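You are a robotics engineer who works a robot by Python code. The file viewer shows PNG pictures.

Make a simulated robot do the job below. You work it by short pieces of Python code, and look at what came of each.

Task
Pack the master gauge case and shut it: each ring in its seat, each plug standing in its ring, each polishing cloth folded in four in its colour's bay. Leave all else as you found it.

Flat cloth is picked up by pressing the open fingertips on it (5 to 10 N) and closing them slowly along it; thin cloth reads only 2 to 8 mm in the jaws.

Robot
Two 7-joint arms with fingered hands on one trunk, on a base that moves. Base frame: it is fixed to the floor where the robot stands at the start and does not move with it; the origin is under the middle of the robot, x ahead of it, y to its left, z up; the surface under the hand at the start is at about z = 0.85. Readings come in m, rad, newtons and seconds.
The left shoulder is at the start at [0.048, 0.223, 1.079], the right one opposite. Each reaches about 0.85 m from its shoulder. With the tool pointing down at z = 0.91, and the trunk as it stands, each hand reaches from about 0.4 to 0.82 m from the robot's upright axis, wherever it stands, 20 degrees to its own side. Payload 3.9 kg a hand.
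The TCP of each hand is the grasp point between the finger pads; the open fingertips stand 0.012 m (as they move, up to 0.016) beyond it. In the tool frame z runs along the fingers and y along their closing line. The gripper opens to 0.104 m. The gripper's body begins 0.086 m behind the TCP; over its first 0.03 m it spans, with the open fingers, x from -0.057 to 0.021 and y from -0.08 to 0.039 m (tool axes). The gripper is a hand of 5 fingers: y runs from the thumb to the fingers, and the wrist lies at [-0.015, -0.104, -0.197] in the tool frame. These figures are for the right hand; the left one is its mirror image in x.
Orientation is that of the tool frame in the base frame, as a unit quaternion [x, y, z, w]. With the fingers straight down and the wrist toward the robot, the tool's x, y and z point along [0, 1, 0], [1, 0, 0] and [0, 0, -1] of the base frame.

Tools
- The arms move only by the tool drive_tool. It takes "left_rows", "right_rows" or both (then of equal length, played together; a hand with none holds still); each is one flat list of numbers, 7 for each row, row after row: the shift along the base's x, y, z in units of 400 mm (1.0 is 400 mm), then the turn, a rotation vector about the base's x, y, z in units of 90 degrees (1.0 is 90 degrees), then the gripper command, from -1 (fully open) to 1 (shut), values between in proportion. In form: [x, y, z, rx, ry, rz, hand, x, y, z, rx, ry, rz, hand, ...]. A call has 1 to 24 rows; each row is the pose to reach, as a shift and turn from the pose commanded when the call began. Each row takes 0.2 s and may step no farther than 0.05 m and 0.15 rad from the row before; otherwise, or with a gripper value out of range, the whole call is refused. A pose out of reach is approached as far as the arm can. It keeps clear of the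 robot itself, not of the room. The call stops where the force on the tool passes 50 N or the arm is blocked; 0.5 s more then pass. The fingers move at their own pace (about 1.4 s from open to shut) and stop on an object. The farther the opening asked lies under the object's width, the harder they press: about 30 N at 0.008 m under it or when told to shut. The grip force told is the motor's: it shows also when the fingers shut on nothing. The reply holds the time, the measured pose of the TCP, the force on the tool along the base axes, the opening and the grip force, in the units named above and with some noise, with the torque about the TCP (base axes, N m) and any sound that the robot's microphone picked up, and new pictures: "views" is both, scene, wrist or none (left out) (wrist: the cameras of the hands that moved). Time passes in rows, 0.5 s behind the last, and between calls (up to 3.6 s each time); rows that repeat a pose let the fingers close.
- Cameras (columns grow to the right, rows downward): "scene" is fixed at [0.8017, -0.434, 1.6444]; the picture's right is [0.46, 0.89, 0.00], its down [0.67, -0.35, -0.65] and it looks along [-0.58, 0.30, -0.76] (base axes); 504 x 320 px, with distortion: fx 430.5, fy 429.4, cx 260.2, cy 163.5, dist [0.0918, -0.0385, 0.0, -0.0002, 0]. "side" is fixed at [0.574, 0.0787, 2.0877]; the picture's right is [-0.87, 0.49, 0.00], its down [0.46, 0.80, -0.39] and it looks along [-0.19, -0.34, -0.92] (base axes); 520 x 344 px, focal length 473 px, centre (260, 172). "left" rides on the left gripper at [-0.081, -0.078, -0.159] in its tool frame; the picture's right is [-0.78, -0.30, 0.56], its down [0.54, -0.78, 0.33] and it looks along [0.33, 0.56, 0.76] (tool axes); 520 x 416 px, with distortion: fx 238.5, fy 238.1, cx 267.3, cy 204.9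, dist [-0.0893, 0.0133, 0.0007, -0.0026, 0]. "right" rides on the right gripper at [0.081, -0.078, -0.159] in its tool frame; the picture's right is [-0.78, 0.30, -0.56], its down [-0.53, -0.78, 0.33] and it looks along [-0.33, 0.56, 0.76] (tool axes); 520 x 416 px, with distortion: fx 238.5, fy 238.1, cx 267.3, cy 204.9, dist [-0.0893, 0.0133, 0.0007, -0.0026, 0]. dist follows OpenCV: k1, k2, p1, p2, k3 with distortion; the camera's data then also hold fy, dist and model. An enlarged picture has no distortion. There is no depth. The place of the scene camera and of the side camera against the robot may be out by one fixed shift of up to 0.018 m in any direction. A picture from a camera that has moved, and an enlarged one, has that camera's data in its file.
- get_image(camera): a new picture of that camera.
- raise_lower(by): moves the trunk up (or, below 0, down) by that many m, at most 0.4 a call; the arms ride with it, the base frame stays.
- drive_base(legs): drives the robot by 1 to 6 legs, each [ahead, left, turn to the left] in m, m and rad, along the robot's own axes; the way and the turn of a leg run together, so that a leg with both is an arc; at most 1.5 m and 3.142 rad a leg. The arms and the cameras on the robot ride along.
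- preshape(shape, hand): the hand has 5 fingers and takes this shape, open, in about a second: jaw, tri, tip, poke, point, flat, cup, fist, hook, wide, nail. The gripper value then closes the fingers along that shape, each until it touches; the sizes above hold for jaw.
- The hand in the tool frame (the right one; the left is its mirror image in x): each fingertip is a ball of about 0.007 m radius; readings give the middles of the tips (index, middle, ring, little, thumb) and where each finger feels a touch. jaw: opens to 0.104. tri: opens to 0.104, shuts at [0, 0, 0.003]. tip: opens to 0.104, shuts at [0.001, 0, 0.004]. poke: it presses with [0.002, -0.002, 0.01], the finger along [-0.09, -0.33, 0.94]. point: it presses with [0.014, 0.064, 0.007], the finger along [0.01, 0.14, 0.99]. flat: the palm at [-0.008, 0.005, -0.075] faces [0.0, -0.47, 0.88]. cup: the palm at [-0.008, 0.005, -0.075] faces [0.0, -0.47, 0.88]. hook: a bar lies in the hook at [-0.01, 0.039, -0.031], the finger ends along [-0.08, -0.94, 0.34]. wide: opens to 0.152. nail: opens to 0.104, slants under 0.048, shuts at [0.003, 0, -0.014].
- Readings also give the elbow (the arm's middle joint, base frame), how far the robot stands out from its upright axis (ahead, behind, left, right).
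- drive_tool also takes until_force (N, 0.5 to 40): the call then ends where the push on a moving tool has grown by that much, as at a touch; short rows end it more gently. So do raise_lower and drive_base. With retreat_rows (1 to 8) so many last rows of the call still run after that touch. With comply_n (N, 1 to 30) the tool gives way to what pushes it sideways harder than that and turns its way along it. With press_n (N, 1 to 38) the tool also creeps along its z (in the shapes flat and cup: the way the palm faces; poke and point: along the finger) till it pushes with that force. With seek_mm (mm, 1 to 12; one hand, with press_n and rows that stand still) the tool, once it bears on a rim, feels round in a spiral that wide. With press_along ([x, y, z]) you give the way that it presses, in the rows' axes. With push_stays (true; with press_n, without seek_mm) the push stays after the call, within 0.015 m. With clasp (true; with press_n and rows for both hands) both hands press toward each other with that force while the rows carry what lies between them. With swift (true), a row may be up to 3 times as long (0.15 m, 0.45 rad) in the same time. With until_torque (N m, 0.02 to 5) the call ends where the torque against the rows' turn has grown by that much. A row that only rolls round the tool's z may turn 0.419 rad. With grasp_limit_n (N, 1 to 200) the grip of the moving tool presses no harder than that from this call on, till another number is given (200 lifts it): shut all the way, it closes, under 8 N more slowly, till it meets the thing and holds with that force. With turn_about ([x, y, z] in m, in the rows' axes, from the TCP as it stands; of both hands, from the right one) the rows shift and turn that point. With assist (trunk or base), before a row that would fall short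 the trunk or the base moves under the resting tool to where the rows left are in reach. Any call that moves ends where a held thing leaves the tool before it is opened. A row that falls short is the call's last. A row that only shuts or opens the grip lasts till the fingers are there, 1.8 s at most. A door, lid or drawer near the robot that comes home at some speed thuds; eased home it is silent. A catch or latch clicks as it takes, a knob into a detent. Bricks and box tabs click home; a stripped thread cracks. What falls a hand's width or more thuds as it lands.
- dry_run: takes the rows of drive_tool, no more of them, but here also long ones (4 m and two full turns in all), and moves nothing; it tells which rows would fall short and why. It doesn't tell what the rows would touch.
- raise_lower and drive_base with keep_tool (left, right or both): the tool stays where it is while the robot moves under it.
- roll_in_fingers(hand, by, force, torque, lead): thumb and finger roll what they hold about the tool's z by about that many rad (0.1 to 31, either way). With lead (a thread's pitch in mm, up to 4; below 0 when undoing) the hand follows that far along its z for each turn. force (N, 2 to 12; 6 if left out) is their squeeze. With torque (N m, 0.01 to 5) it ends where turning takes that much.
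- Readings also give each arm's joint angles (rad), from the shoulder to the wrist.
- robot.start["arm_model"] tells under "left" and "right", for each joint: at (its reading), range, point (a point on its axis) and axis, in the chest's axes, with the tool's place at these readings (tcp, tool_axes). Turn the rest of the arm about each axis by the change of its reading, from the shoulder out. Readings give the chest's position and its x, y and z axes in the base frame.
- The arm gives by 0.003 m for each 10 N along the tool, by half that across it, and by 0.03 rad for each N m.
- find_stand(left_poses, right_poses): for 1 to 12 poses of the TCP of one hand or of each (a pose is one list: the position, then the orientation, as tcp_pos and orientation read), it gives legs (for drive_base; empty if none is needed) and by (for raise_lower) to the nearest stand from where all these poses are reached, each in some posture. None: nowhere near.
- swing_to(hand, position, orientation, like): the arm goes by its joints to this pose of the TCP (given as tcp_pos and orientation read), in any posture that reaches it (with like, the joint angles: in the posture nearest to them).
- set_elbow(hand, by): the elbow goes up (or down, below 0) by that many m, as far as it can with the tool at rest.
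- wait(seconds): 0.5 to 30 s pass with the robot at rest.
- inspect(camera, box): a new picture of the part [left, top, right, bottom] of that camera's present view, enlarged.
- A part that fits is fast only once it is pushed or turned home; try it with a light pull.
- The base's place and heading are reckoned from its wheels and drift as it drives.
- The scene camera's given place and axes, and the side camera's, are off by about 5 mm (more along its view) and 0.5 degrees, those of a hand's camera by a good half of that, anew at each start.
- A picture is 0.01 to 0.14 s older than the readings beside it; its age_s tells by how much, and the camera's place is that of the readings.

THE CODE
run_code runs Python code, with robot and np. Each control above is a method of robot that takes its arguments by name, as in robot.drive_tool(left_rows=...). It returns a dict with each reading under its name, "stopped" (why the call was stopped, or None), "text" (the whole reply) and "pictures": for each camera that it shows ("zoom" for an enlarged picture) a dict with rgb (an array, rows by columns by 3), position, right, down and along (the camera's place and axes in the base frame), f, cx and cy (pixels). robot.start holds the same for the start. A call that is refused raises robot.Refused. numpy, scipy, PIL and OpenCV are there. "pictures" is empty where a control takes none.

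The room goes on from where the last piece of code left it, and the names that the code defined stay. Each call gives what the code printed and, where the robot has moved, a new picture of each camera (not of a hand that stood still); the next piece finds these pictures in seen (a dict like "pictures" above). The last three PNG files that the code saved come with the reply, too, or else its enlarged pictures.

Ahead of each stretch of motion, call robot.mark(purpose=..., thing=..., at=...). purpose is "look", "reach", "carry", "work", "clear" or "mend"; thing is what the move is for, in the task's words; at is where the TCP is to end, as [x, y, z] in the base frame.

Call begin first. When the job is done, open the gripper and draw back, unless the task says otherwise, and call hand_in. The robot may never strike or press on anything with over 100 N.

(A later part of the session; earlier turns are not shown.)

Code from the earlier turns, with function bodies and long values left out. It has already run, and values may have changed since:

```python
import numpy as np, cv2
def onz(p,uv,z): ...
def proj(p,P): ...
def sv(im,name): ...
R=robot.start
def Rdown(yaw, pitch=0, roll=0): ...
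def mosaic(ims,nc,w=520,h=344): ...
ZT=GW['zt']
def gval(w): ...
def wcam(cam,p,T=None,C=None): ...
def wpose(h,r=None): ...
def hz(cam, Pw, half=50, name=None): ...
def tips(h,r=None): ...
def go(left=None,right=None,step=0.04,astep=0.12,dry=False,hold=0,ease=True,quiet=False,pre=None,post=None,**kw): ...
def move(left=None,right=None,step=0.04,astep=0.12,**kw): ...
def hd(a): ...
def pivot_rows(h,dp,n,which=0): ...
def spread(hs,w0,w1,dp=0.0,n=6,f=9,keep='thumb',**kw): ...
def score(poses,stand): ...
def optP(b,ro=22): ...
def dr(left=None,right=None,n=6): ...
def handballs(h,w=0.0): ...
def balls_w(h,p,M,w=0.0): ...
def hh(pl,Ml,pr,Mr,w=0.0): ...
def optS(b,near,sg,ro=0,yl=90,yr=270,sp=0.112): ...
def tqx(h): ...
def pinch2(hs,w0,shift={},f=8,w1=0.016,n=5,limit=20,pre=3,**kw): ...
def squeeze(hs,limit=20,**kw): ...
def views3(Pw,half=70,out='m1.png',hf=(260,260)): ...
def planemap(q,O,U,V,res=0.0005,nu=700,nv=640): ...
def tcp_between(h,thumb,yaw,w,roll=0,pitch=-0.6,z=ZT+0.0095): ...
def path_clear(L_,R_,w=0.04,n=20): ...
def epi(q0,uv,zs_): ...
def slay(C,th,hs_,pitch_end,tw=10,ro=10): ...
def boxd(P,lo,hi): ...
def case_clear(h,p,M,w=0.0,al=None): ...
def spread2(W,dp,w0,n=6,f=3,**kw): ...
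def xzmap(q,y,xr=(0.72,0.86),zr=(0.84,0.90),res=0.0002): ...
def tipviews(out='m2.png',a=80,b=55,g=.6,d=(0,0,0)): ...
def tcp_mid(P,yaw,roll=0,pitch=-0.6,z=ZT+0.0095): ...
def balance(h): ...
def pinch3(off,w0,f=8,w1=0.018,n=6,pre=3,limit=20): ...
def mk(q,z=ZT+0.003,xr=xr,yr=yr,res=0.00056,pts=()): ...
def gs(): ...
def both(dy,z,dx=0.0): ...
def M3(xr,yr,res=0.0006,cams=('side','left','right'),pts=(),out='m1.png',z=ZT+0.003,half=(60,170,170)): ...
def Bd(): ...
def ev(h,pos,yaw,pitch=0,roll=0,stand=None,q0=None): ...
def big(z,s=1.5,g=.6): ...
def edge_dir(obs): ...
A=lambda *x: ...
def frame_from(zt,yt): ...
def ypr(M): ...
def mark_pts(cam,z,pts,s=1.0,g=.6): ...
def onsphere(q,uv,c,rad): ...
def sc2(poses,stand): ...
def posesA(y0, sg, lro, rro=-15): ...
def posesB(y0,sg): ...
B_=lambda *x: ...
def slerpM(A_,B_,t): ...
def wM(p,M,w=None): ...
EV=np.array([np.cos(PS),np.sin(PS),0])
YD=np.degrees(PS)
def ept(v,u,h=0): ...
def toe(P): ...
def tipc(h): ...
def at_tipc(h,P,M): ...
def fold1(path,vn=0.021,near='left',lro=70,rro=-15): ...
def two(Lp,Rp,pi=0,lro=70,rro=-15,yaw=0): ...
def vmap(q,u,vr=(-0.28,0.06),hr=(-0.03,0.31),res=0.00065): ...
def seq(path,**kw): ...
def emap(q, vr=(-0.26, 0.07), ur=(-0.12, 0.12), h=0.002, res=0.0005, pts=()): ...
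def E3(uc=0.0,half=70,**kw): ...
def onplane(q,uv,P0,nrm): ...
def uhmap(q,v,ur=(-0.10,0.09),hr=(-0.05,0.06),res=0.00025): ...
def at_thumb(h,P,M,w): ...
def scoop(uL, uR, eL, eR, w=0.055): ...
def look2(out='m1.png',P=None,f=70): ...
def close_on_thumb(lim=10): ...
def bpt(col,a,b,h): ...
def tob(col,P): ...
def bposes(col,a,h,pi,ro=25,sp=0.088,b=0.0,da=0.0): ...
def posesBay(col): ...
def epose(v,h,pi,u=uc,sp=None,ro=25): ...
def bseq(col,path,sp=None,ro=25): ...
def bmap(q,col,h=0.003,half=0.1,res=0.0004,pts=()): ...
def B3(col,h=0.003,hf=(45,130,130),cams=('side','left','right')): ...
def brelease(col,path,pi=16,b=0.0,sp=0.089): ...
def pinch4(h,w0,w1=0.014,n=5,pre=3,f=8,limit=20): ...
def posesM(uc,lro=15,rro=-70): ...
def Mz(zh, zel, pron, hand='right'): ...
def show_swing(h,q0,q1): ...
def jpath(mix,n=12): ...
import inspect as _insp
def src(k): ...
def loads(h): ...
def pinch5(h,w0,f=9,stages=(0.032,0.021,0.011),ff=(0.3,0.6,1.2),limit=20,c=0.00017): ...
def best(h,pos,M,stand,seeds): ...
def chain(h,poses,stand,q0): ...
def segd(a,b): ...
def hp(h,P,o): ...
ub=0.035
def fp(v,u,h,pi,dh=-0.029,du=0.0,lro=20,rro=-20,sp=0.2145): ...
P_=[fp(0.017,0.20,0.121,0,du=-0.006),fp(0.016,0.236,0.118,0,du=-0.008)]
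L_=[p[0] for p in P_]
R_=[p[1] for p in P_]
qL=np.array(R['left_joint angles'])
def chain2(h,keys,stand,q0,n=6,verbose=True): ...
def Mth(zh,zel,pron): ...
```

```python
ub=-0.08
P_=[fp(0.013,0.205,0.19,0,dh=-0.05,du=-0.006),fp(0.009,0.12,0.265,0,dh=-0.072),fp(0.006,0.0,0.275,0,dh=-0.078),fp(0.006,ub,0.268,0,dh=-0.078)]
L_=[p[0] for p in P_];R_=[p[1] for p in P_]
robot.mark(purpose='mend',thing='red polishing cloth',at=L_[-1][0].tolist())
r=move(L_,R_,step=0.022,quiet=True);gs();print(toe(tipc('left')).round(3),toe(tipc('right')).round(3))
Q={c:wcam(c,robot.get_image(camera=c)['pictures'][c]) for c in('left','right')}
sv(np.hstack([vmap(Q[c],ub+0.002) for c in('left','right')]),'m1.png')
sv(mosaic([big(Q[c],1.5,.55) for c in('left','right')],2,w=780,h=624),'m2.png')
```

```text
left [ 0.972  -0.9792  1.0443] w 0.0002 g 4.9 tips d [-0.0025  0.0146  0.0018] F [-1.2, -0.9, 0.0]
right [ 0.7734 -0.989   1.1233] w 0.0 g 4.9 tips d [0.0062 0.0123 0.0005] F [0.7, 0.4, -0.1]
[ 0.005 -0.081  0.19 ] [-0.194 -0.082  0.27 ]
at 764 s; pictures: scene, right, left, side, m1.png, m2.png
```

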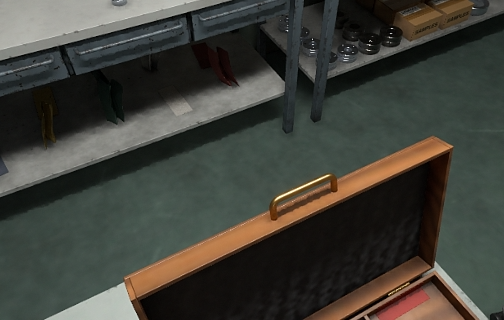

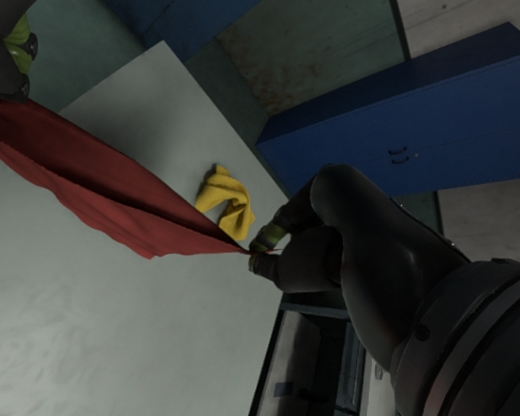

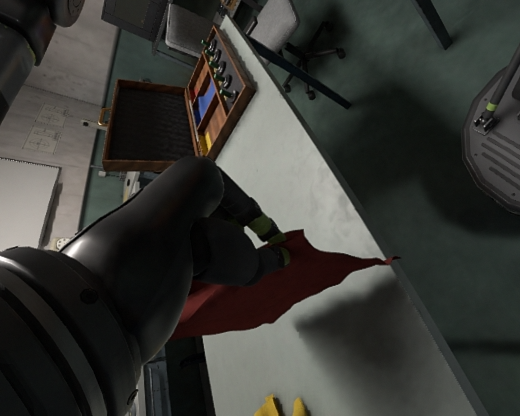

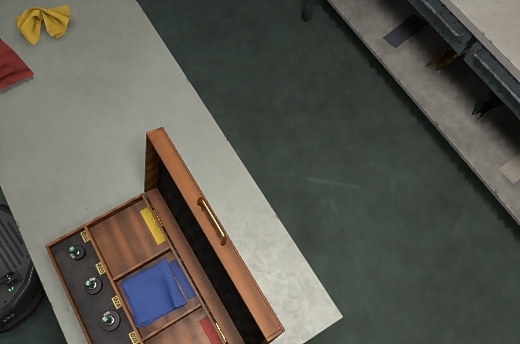

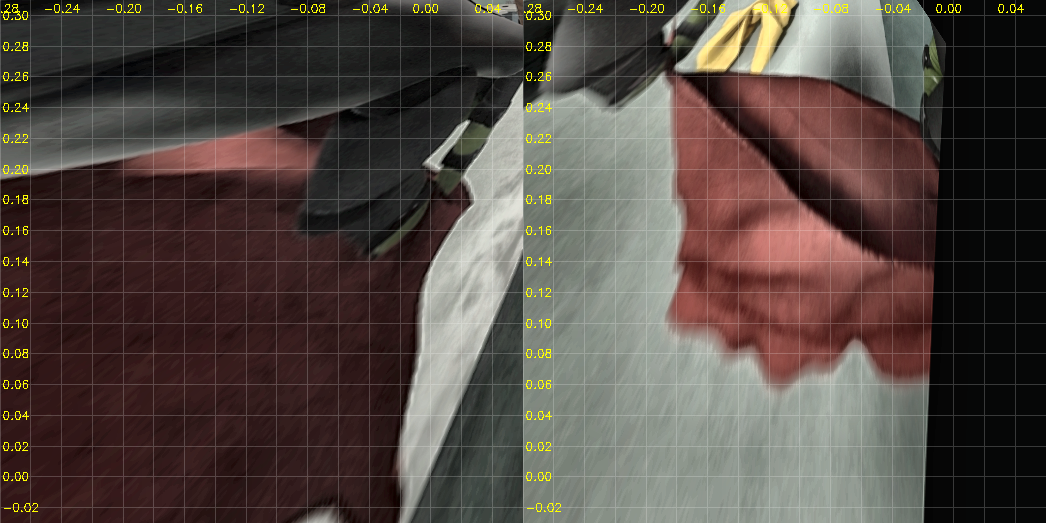

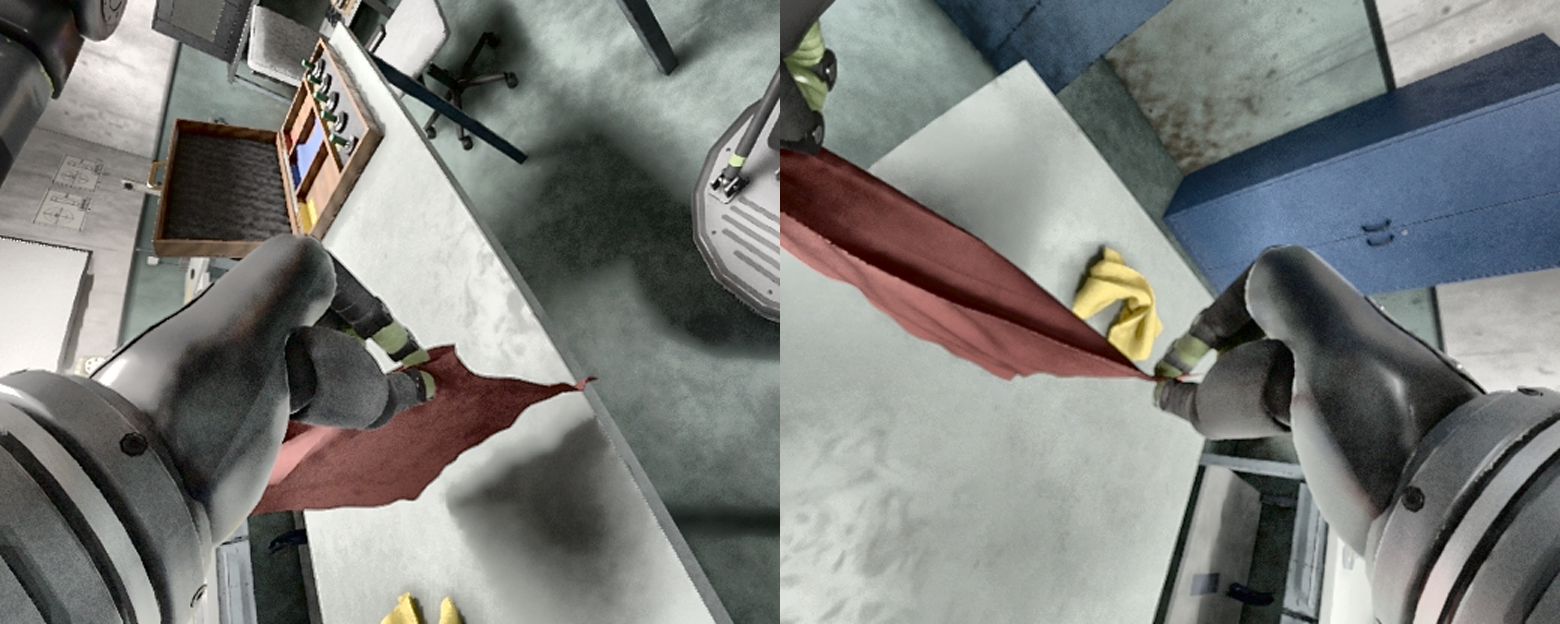

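```python
P_=[fp(0.010,ub,0.248,0,dh=-0.072),fp(0.012,ub+0.03,0.226,0,dh=-0.072),fp(0.014,ub+0.062,0.192,0,dh=-0.072,du=-0.002),fp(0.016,ub+0.126,0.125,0,dh=-0.07,du=-0.008),fp(0.017,ub+0.185,0.072,0,dh=-0.052,du=-0.035)]
L_=[p[0] for p in P_];R_=[p[1] for p in P_]
robot.mark(purpose='mend',thing='red polishing cloth',at=L_[-1][0].tolist())
r=move(L_,R_,step=0.017,quiet=True,grasp_limit_n=4);gs();print(toe(tipc('left')).round(3),toe(tipc('right')).round(3))
Q=E3(uc=0.03,half=70)
```

```text
left [ 0.9814 -0.8277  0.8727] w 0.0002 g 4.0 tips d [-0.0035  0.0152  0.0009] F [-0.1, 0.5, 0.1]
right [ 0.7761 -0.8     0.9249] w 0.0 g 3.9 tips d [0.006  0.0125 0.0011] F [0.1, 0.5, -0.3]
[0.017 0.07  0.019] [-0.187  0.108  0.072]
at 770 s; pictures: scene, right, left, side, m1.png, m2.png
```

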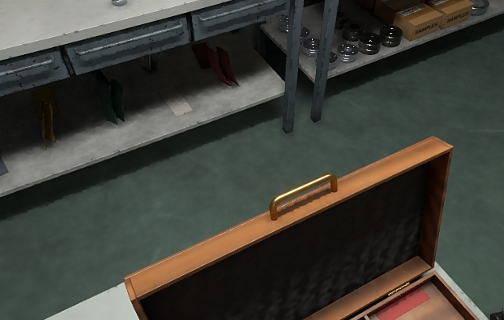

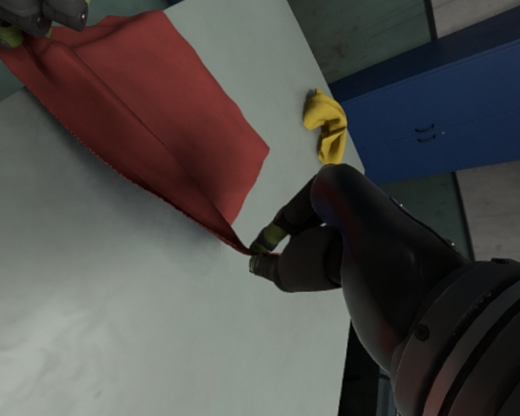

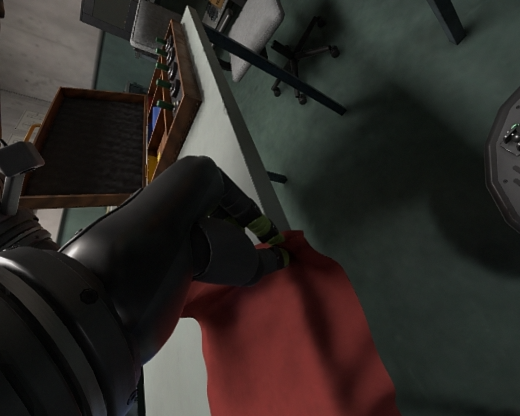

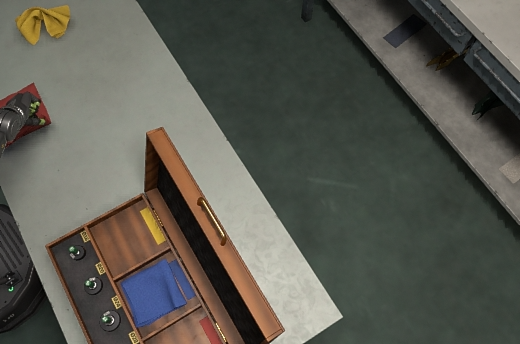

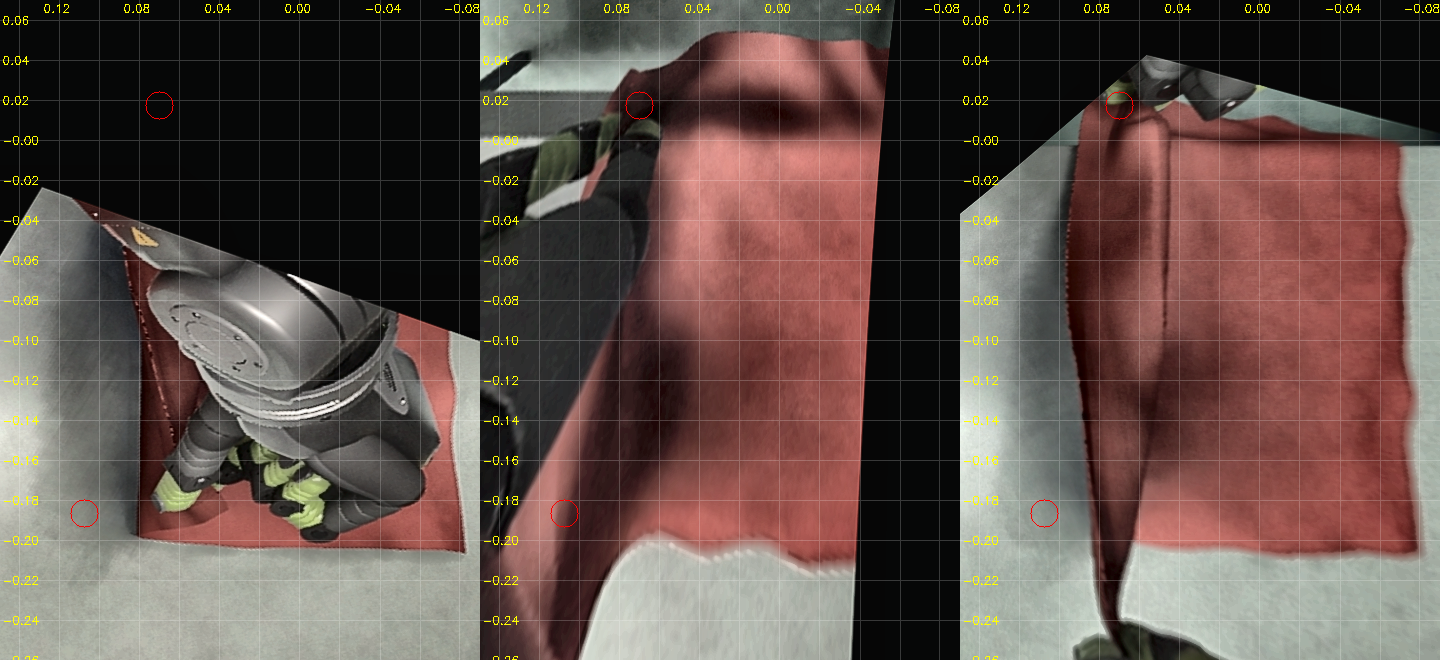

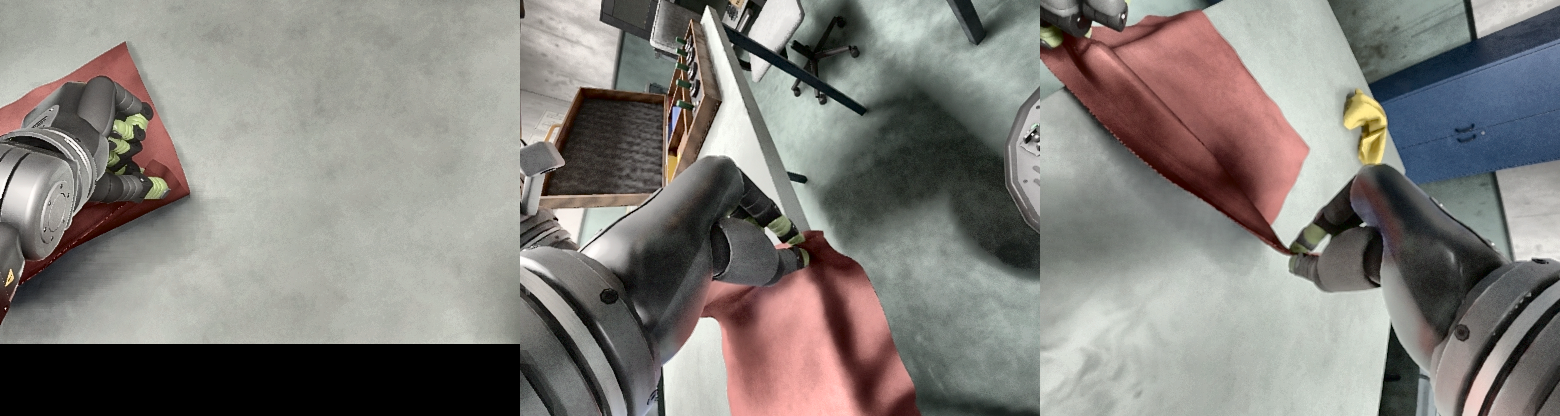

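```python
pl,Ml=wpose('left')
Mr1=Rdown(270+YD,12,-20)
La=[wM(pl+[0,0.004,-0.003],Ml,0.014),wM(pl+[0.001,0.010,0.0],Ml,0.03),wM(pl+[0.012,0.014,0.035],Ml,0.036)]
Ra=[wM(at_tipc('right',ept(-0.19,0.128,0.055),Mr1),Mr1)]
robot.mark(purpose='mend',thing='red polishing cloth',at=La[-1][0].tolist())
r=go(La,Ra,step=0.008,quiet=True,pre={'left':gval(0.010)});gs()
MS=Rdown(90+YD,-55,70);SL=ept(0.085,0.105,0.012)
Lb=[wM(ept(0.07,0.095,0.05),slerpM(Ml,MS,0.45),0.045),wM(SL,MS,0.05)]
print(dr(Lb,None,n=12))
z1=hz('left',ept(0.01,0.1,0),110);z2=hz('right',ept(0.0,0.1,0),150)
sv(np.hstack([big(z1,1.5,.55),big(z2,1.5,.55)]),'m1.png')
```

```text
left [ 0.9938 -0.8127  0.9067] w 0.0365 g 0.0 tips d [0.0004 0.0498 0.0015] F [0.3, -0.4, 0.3]
right [ 0.7704 -0.7801  0.9093] w 0.0 g 4.3 tips d [0.006  0.0125 0.0011] F [1.0, -0.1, 0.2]
every row is in reach
at 773 s; pictures: scene, right, left, side, m1.png
```

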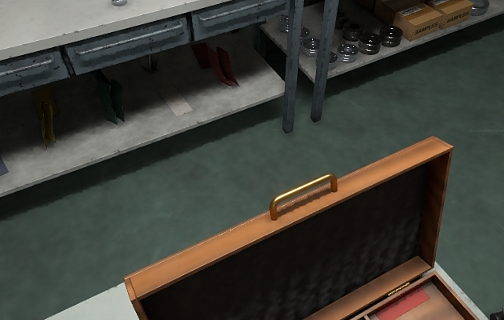

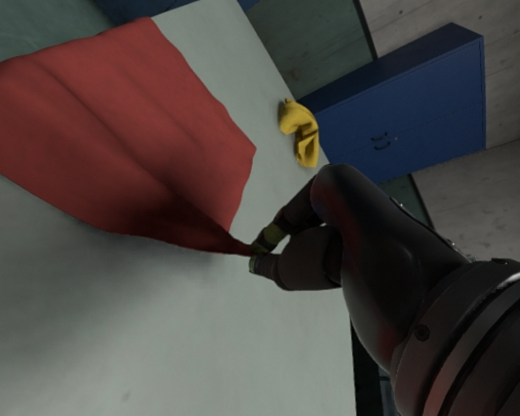

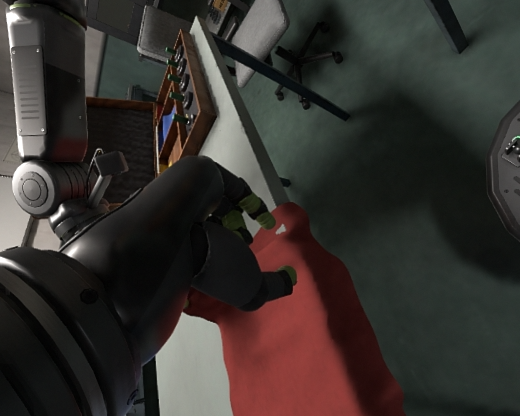

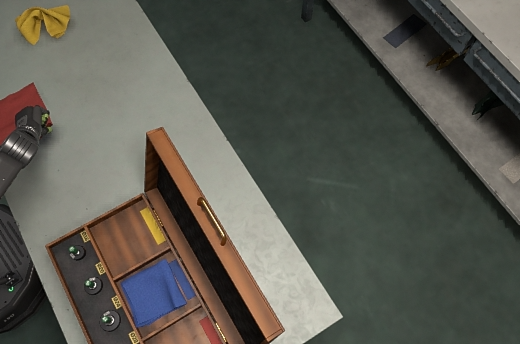

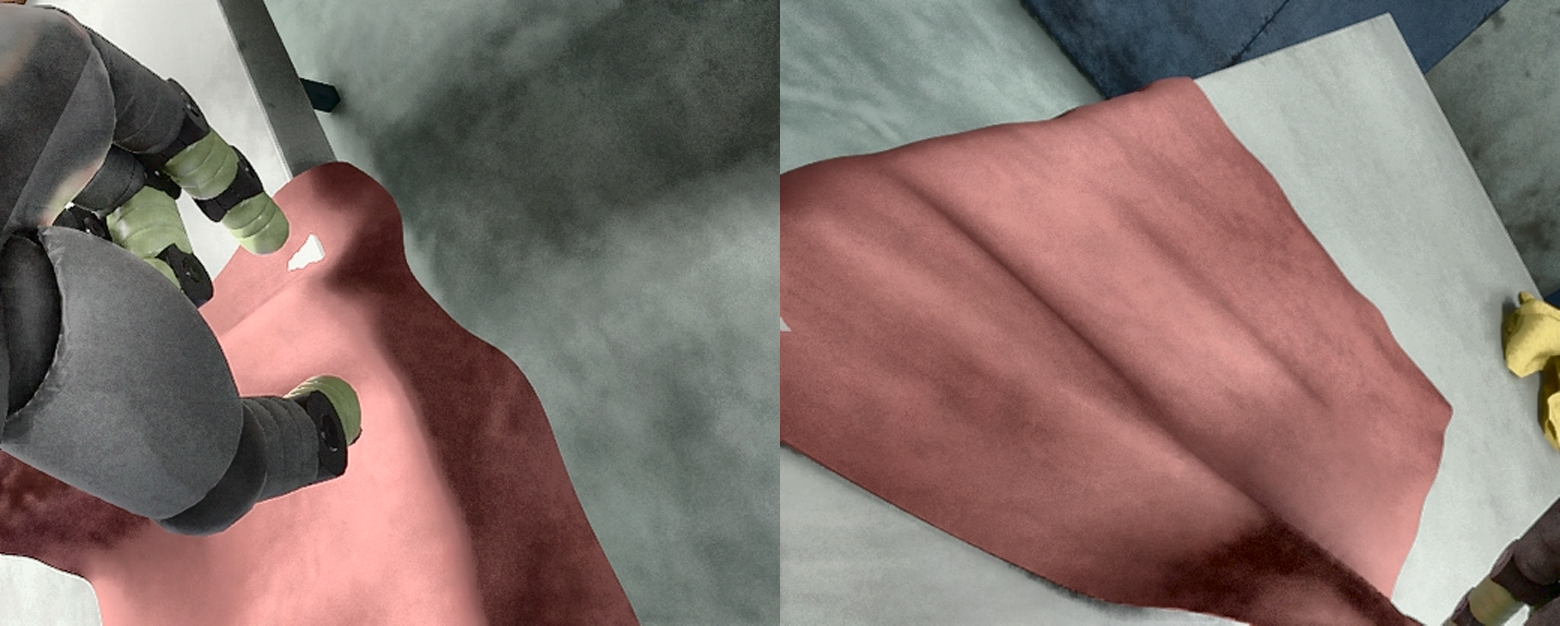

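```python
q1=wcam('left',z1);print(toe(onz(q1,B_(295,180),ZT+0.003)).round(3),toe(onz(q1,B_(220,280),ZT+0.003)).round(3))
MS=Rdown(90+YD,-55,70);SL=ept(0.085,0.115,0.008)
pl,Ml=wpose('left')
Lb=[wM(ept(0.07,0.10,0.05),slerpM(Ml,MS,0.45),0.045),wM(SL,MS,0.05)]
robot.mark(purpose='reach',thing='red polishing cloth',at=Lb[-1][0].tolist())
r=move(Lb,step=0.025,quiet=True);gs();print(R['left_joint angles'])
z2=hz('left',ept(0.02,0.11,-0.015),75);q2=wcam('left',z2);print(toe(q2['position']),toe(q1['position']))
sv(np.hstack([big(z2,1.5,.55),big(robot.get_image(camera='left')['pictures']['left'],1.5,.6)]),'m1.png');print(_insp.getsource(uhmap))
```

```text
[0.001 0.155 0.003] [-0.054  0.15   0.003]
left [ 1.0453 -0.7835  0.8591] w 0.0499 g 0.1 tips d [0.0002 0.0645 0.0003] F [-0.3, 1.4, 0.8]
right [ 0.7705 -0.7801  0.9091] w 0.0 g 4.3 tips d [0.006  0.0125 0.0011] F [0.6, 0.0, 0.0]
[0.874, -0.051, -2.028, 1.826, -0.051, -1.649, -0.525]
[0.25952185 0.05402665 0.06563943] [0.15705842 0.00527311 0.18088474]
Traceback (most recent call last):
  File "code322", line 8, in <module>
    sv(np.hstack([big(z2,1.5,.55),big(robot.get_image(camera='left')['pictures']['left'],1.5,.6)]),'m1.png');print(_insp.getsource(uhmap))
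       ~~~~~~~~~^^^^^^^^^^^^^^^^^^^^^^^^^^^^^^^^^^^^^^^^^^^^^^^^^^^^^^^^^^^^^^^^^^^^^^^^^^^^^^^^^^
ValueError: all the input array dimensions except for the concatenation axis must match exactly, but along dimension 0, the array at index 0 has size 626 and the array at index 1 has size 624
at 776 s; pictures: scene, left, side, 1892_zoom.png
```

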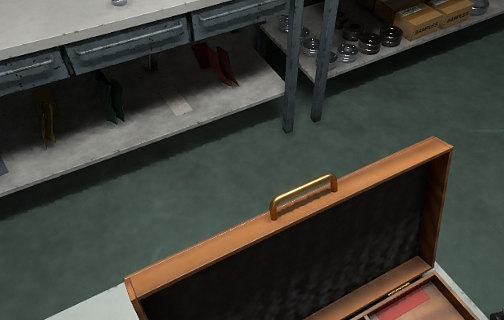

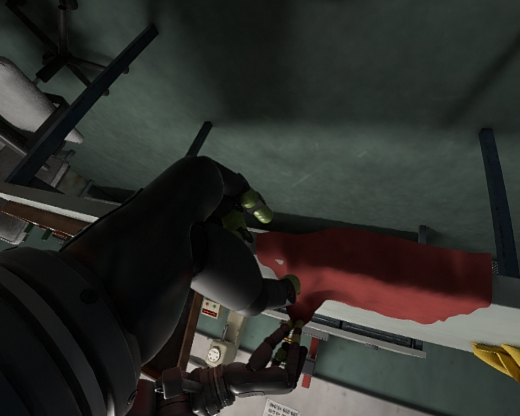

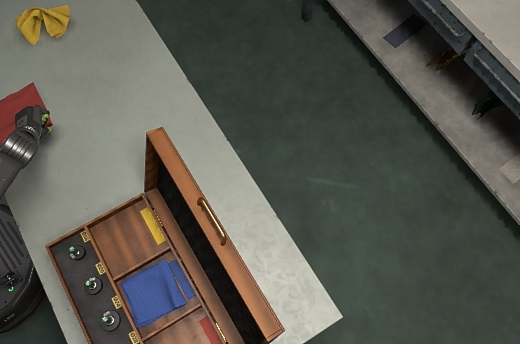

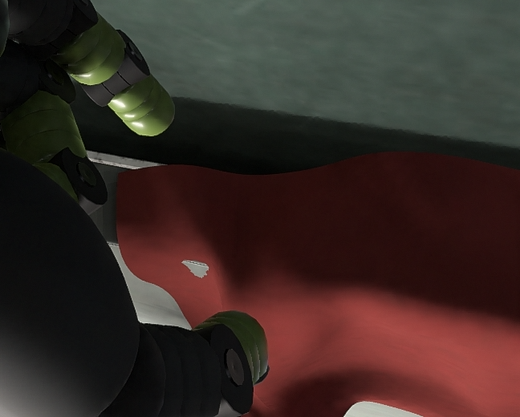

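```python
for nm,uv in(('corner',(119,172)),('edge1',(170,165)),('edge2',(200,167)),('edge3',(255,175)),('spot',(197,268))):
    print(nm,[toe(onplane(q2,uv,ept(v_,0,0),EV)).round(3) for v_ in(0.003,0.012,0.022)])
for nm,uv in(('a',(345,162)),('b',(385,185)),('c',(402,215)),('d',(405,260)),('spot',(310,252))):
    print(nm,[toe(onz(q1,B_(*uv),ZT+h_)).round(3) for h_ in(0,-0.015,-0.03)])
P=[ept(0.004,0.16,-0.03),ept(0.014,0.156,-0.028),ept(0.024,0.152,-0.024)]
print([ (proj(q1,p)[0]*1.5).round() for p in P],[proj(q2,p)[0].round() for p in P])
z3=hz('left',ept(0.015,0.145,-0.015),35);sv(big(z3,1.6,.45),'m1.png')
```

```text
corner [array([ 0.003,  0.166, -0.023]), array([ 0.012,  0.162, -0.02 ]), array([ 0.022,  0.157, -0.017])]
edge1 [array([ 0.003,  0.148, -0.03 ]), array([ 0.012,  0.144, -0.026]), array([ 0.022,  0.141, -0.023])]
edge2 [array([ 0.003,  0.137, -0.031]), array([ 0.012,  0.134, -0.027]), array([ 0.022,  0.131, -0.024])]
edge3 [array([ 0.003,  0.117, -0.032]), array([ 0.012,  0.115, -0.028]), array([ 0.022,  0.112, -0.024])]
spot [array([0.003, 0.128, 0.004]), array([0.012, 0.125, 0.006]), array([0.022, 0.123, 0.009])]
a [array([0.022, 0.147, 0.   ]), array([ 0.011,  0.159, -0.015]), array([-0.001,  0.171, -0.03 ])]
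b [array([0.032, 0.129, 0.   ]), array([ 0.022,  0.14 , -0.015]), array([ 0.011,  0.15 , -0.03 ])]
c [array([0.033, 0.117, 0.   ]), array([ 0.022,  0.127, -0.015]), array([ 0.012,  0.136, -0.03 ])]
d [array([0.027, 0.105, 0.   ]), array([ 0.016,  0.113, -0.015]), array([ 0.005,  0.122, -0.03 ])]
spot [array([-0.008,  0.131,  0.   ]), array([-0.022,  0.142, -0.015]), array([-0.035,  0.152, -0.03 ])]
[array([362., 176.]), array([379., 167.]), array([393., 157.])] [array([138., 157.]), array([139., 153.]), array([139., 153.])]
at 776 s; pictures: m1.png
```

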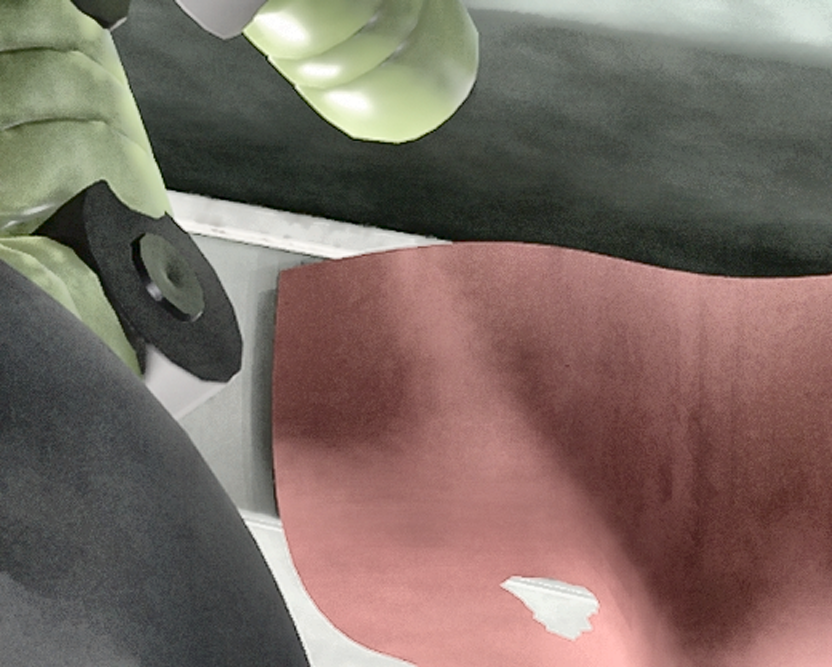

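```python
def at_index(h,P,M,w): return np.array(P)-M@np.array([0,(w/2+0.0075)*1.0,0.0035])
print(R['left_fingertips'],toe(tips('left')[0]).round(4))
MG=Rdown(90+YD,-72,70);w=0.05
Pi=[(0.045,0.131,-0.044),(0.02,0.136,-0.043),(0.0082,0.137,-0.042),(0.0085,0.138,-0.033),(0.012,0.141,-0.026),(0.016,0.144,-0.018),(0.018,0.146,-0.010)]
S_=[wM(at_index('left',ept(*p),MG,w),MG,w) for p in Pi]
print(dr(S_,None,n=14))
robot.mark(purpose='reach',thing='red polishing cloth',at=S_[-1][0].tolist())
r=move(S_[:3],step=0.012,astep=0.09,quiet=True);gs();print(toe(tips('left')[0]).round(4),toe(tips('left')[4]).round(4),R['left_joint angles'])
z3=hz('left',tips('left')[0],45);sv(big(z3,1.6,.45),'m1.png')
```

```text
[[-0.0003, 0.0319, 0.0043], [0.0089, -0.0045, -0.0469], [0.0254, -0.0076, -0.0549], [0.0353, -0.0076, -0.0626], [-0.0005, -0.0326, 0.004]] [ 0.0803  0.1313 -0.0177]
every row is in reach
left [ 0.9712 -0.7719  0.8372] w 0.0499 g 0.0 tips d [0.0002 0.0645 0.0003] F [0.6, 0.5, 0.0]
right [ 0.7704 -0.7802  0.9091] w 0.0 g 4.2 tips d [0.006  0.0125 0.0011] F [-0.2, 0.5, -0.2]
[ 0.0068  0.1362 -0.0434] [0.0068 0.1159 0.0179] [0.7, -0.133, -1.772, 1.447, -0.133, -1.566, -1.012]
at 778 s; pictures: scene, left, side, m1.png
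```

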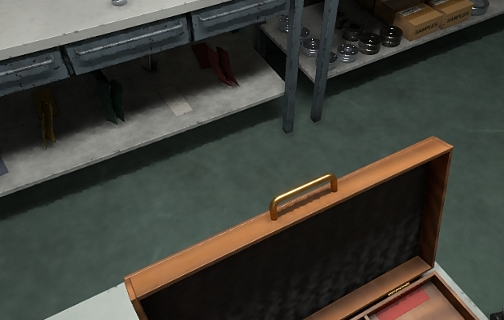

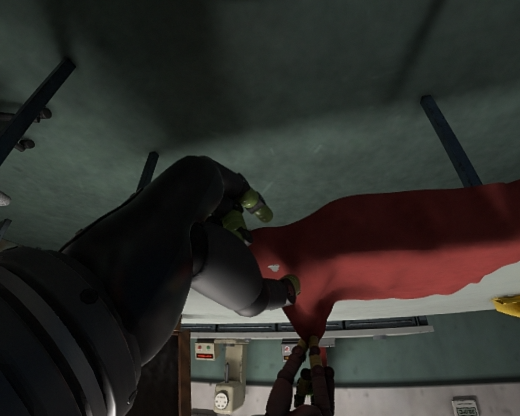

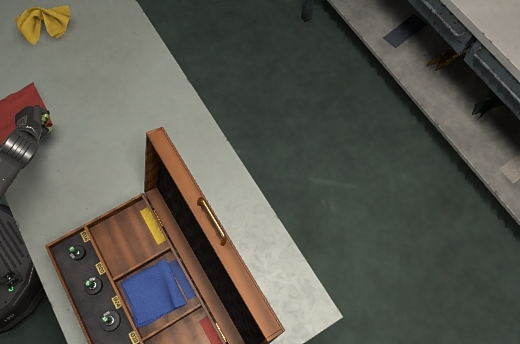

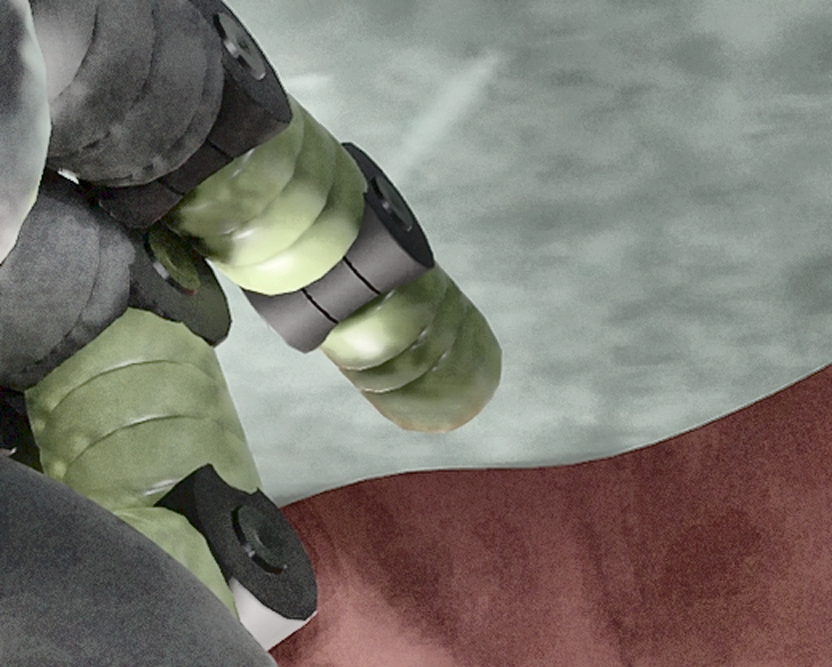

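```python
Pi=[(0.0095,0.138,-0.033),(0.0125,0.141,-0.025),(0.0165,0.144,-0.017),(0.0185,0.146,-0.009)]
S_=[wM(at_index('left',ept(*p),MG,w),MG,w) for p in Pi]
r=move(S_,step=0.007,quiet=True);gs();print(toe(tips('left')[0]).round(4),toe(tips('left')[4]).round(4))
z3=hz('left',tips('left')[0],55);z4=hz('right',tips('left')[0],120)
sv(mosaic([big(z3,1.5,.45),big(z4,1.5,.5)],2,w=780,h=624),'m1.png')
```

```text
left [ 0.9832 -0.7633  0.8743] w 0.0499 g 0.0 tips d [0.0002 0.0645 0.0003] F [0.6, -0.2, -0.8]
right [ 0.7703 -0.7801  0.9092] w 0.0 g 4.3 tips d [0.006  0.0125 0.0011] F [-0.5, 1.2, -0.4]
[ 0.0189  0.1442 -0.0063] [0.0191 0.1245 0.0551]
at 780 s; pictures: scene, left, side, m1.png
```

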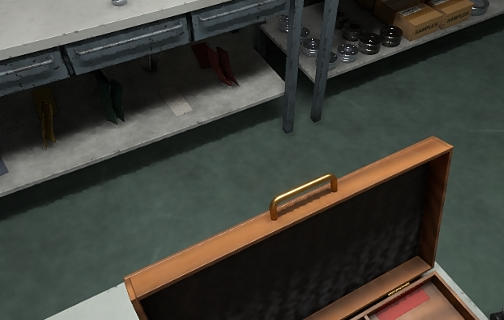

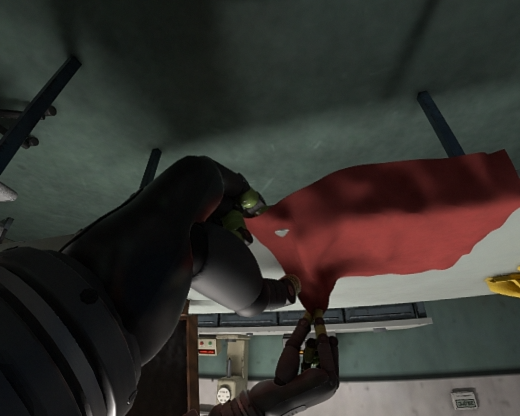

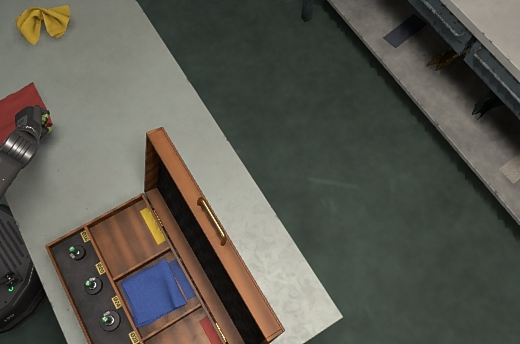

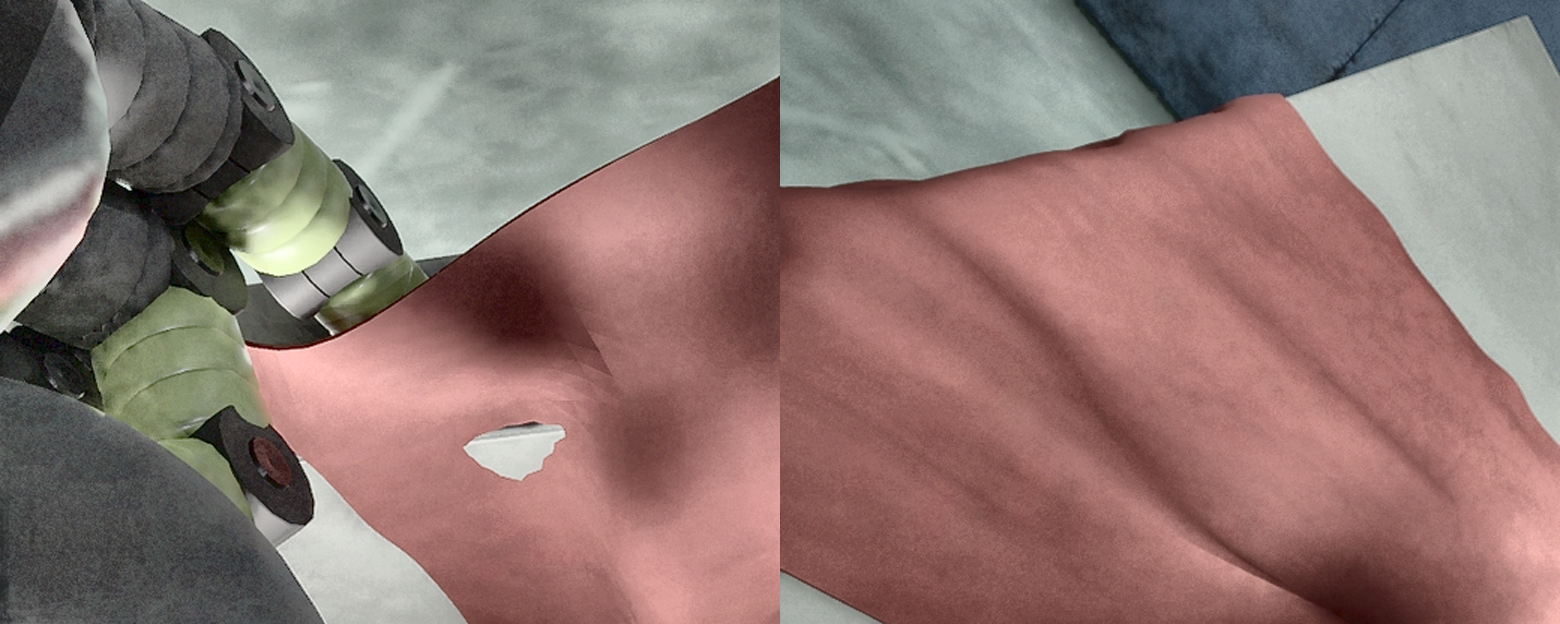

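```python
q3=wcam('left',z3)
for nm,uv in(('near',(380,312)),('near2',(330,338)),('tip?',(247,345)),('top',(305,462)),('top2',(400,545)),('near3',(460,257))):
    print(nm,[toe(onz(q3,B_(*uv),ZT+h_)).round(4) for h_ in(-0.002,0.003,0.007)])
print((proj(q3,tips('left')[0])[0]*1.5).round(),(proj(q3,tips('left')[0]+[0,0,0.008])[0]*1.5).round())
```

```text
near [array([ 0.0273,  0.143 , -0.002 ]), array([0.036 , 0.1405, 0.003 ]), array([0.043 , 0.1384, 0.007 ])]
near2 [array([ 0.0226,  0.1507, -0.002 ]), array([0.0316, 0.1478, 0.003 ]), array([0.0387, 0.1455, 0.007 ])]
tip? [array([ 0.0236,  0.1612, -0.002 ]), array([0.0325, 0.1577, 0.003 ]), array([0.0397, 0.1549, 0.007 ])]
top [array([-0.0122,  0.1655, -0.002 ]), array([-0.0015,  0.1618,  0.003 ]), array([0.0072, 0.1588, 0.007 ])]
top2 [array([-0.0472,  0.1612, -0.002 ]), array([-0.0346,  0.1577,  0.003 ]), array([-0.0246,  0.1549,  0.007 ])]
near3 [array([ 0.0372,  0.1307, -0.002 ]), array([0.0454, 0.1288, 0.003 ]), array([0.052 , 0.1273, 0.007 ])]
[390. 314.] [390. 371.]
at 780 s; pictures: none, as the robot has not moved
```

```python
T=tips('left')[0]+np.array([-0.001,0.0005,0.001])
W_=[wM(at_index('left',T,MG,w_),MG,w_) for w_ in(0.028,0.006)]
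robot.mark(purpose='reach',thing='red polishing cloth',at=W_[-1][0].tolist())
r=go(W_,step=0.0055,ease=False,quiet=True,post={'left':1.0},grasp_limit_n=4);gs();print(toe(tipc('left')).round(4),toe(tipc('right')).round(4),np.linalg.norm(tipc('left')-tipc('right')))
z3=hz('left',tipc('left'),55);sv(big(z3,1.5,.45),'m1.png')
```

```text
left [ 0.9818 -0.7569  0.8546] w 0.0 g 2.8 tips d [-0.0019  0.0133  0.001 ] F [0.0, -0.7, -0.1]
right [ 0.7705 -0.7802  0.9092] w 0.0 g 4.4 tips d [0.0066 0.0126 0.0004] F [-0.5, -0.5, 0.4]
[0.0176 0.1399 0.006 ] [-0.1924  0.127   0.0555] 0.21611933361179594
at 782 s; pictures: scene, left, side, m1.png
```

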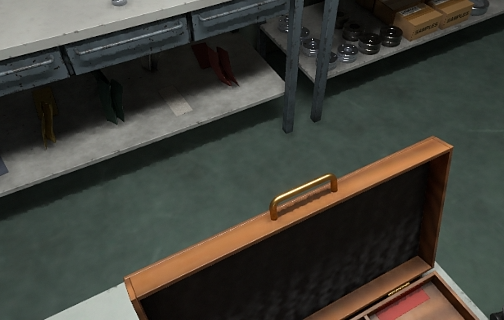

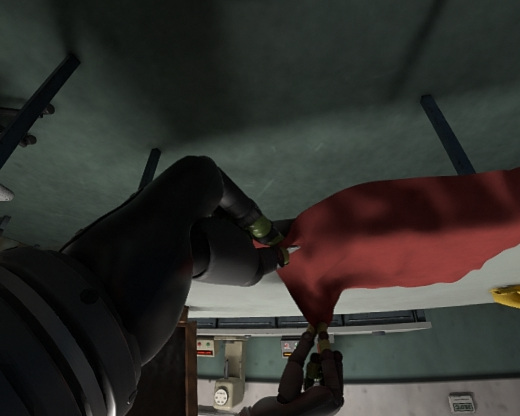

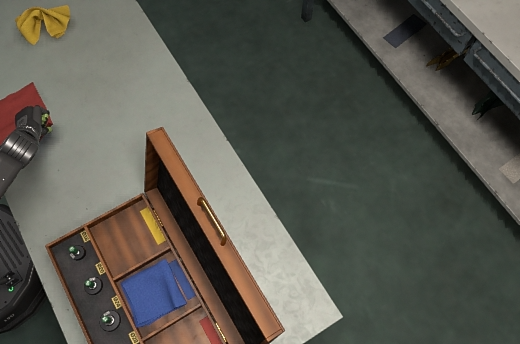

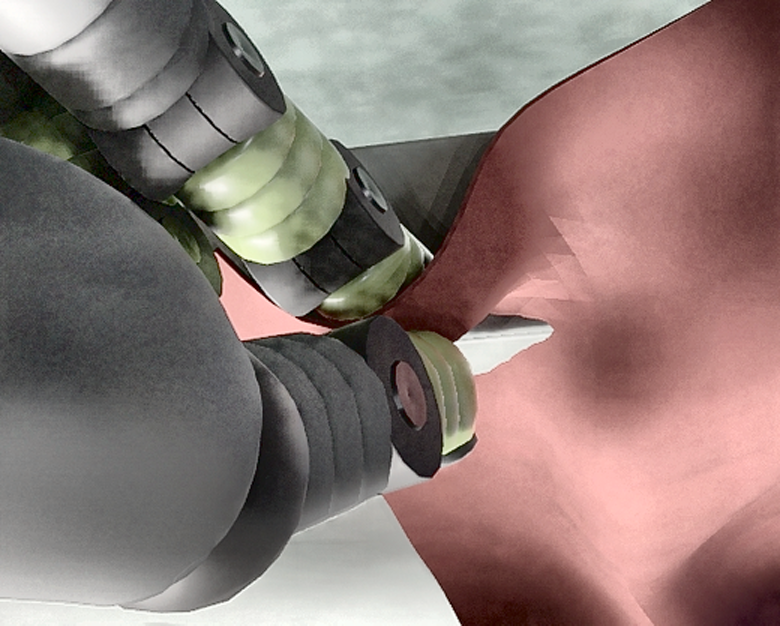

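```python
kw=dict(lro=70,sp=0.216)
P_=[(hp('left',ept(0.019,0.131,0.035),(90+YD,-58,70)),hp('right',ept(-0.194,0.116,0.06),(270+YD,14,-20))),fp(0.02,0.083,0.086,-25,dh=-0.006,du=0.01,**kw),fp(0.02,0.048,0.118,0,dh=0,du=0.01,**kw)]
L_=[p[0] for p in P_];R_=[p[1] for p in P_]
robot.mark(purpose='work',thing='red polishing cloth',at=L_[-1][0].tolist())
r=move(L_,R_,step=0.014,astep=0.09,quiet=True);gs();print(toe(tipc('left')).round(3),toe(tipc('right')).round(3))
Q=E3(uc=0.0,half=70)
```

```text
left [ 0.9859 -0.8388  0.9695] w 0.0 g 4.2 tips d [-0.0034  0.0119  0.0012] F [-0.4, -0.1, 0.2]
right [ 0.7693 -0.8586  0.9712] w 0.0 g 3.5 tips d [0.0068 0.0099 0.0007] F [-0.3, 0.9, -0.4]
[0.02  0.059 0.118] [-0.196  0.048  0.118]
at 787 s; pictures: scene, right, left, side, m1.png, m2.png
```

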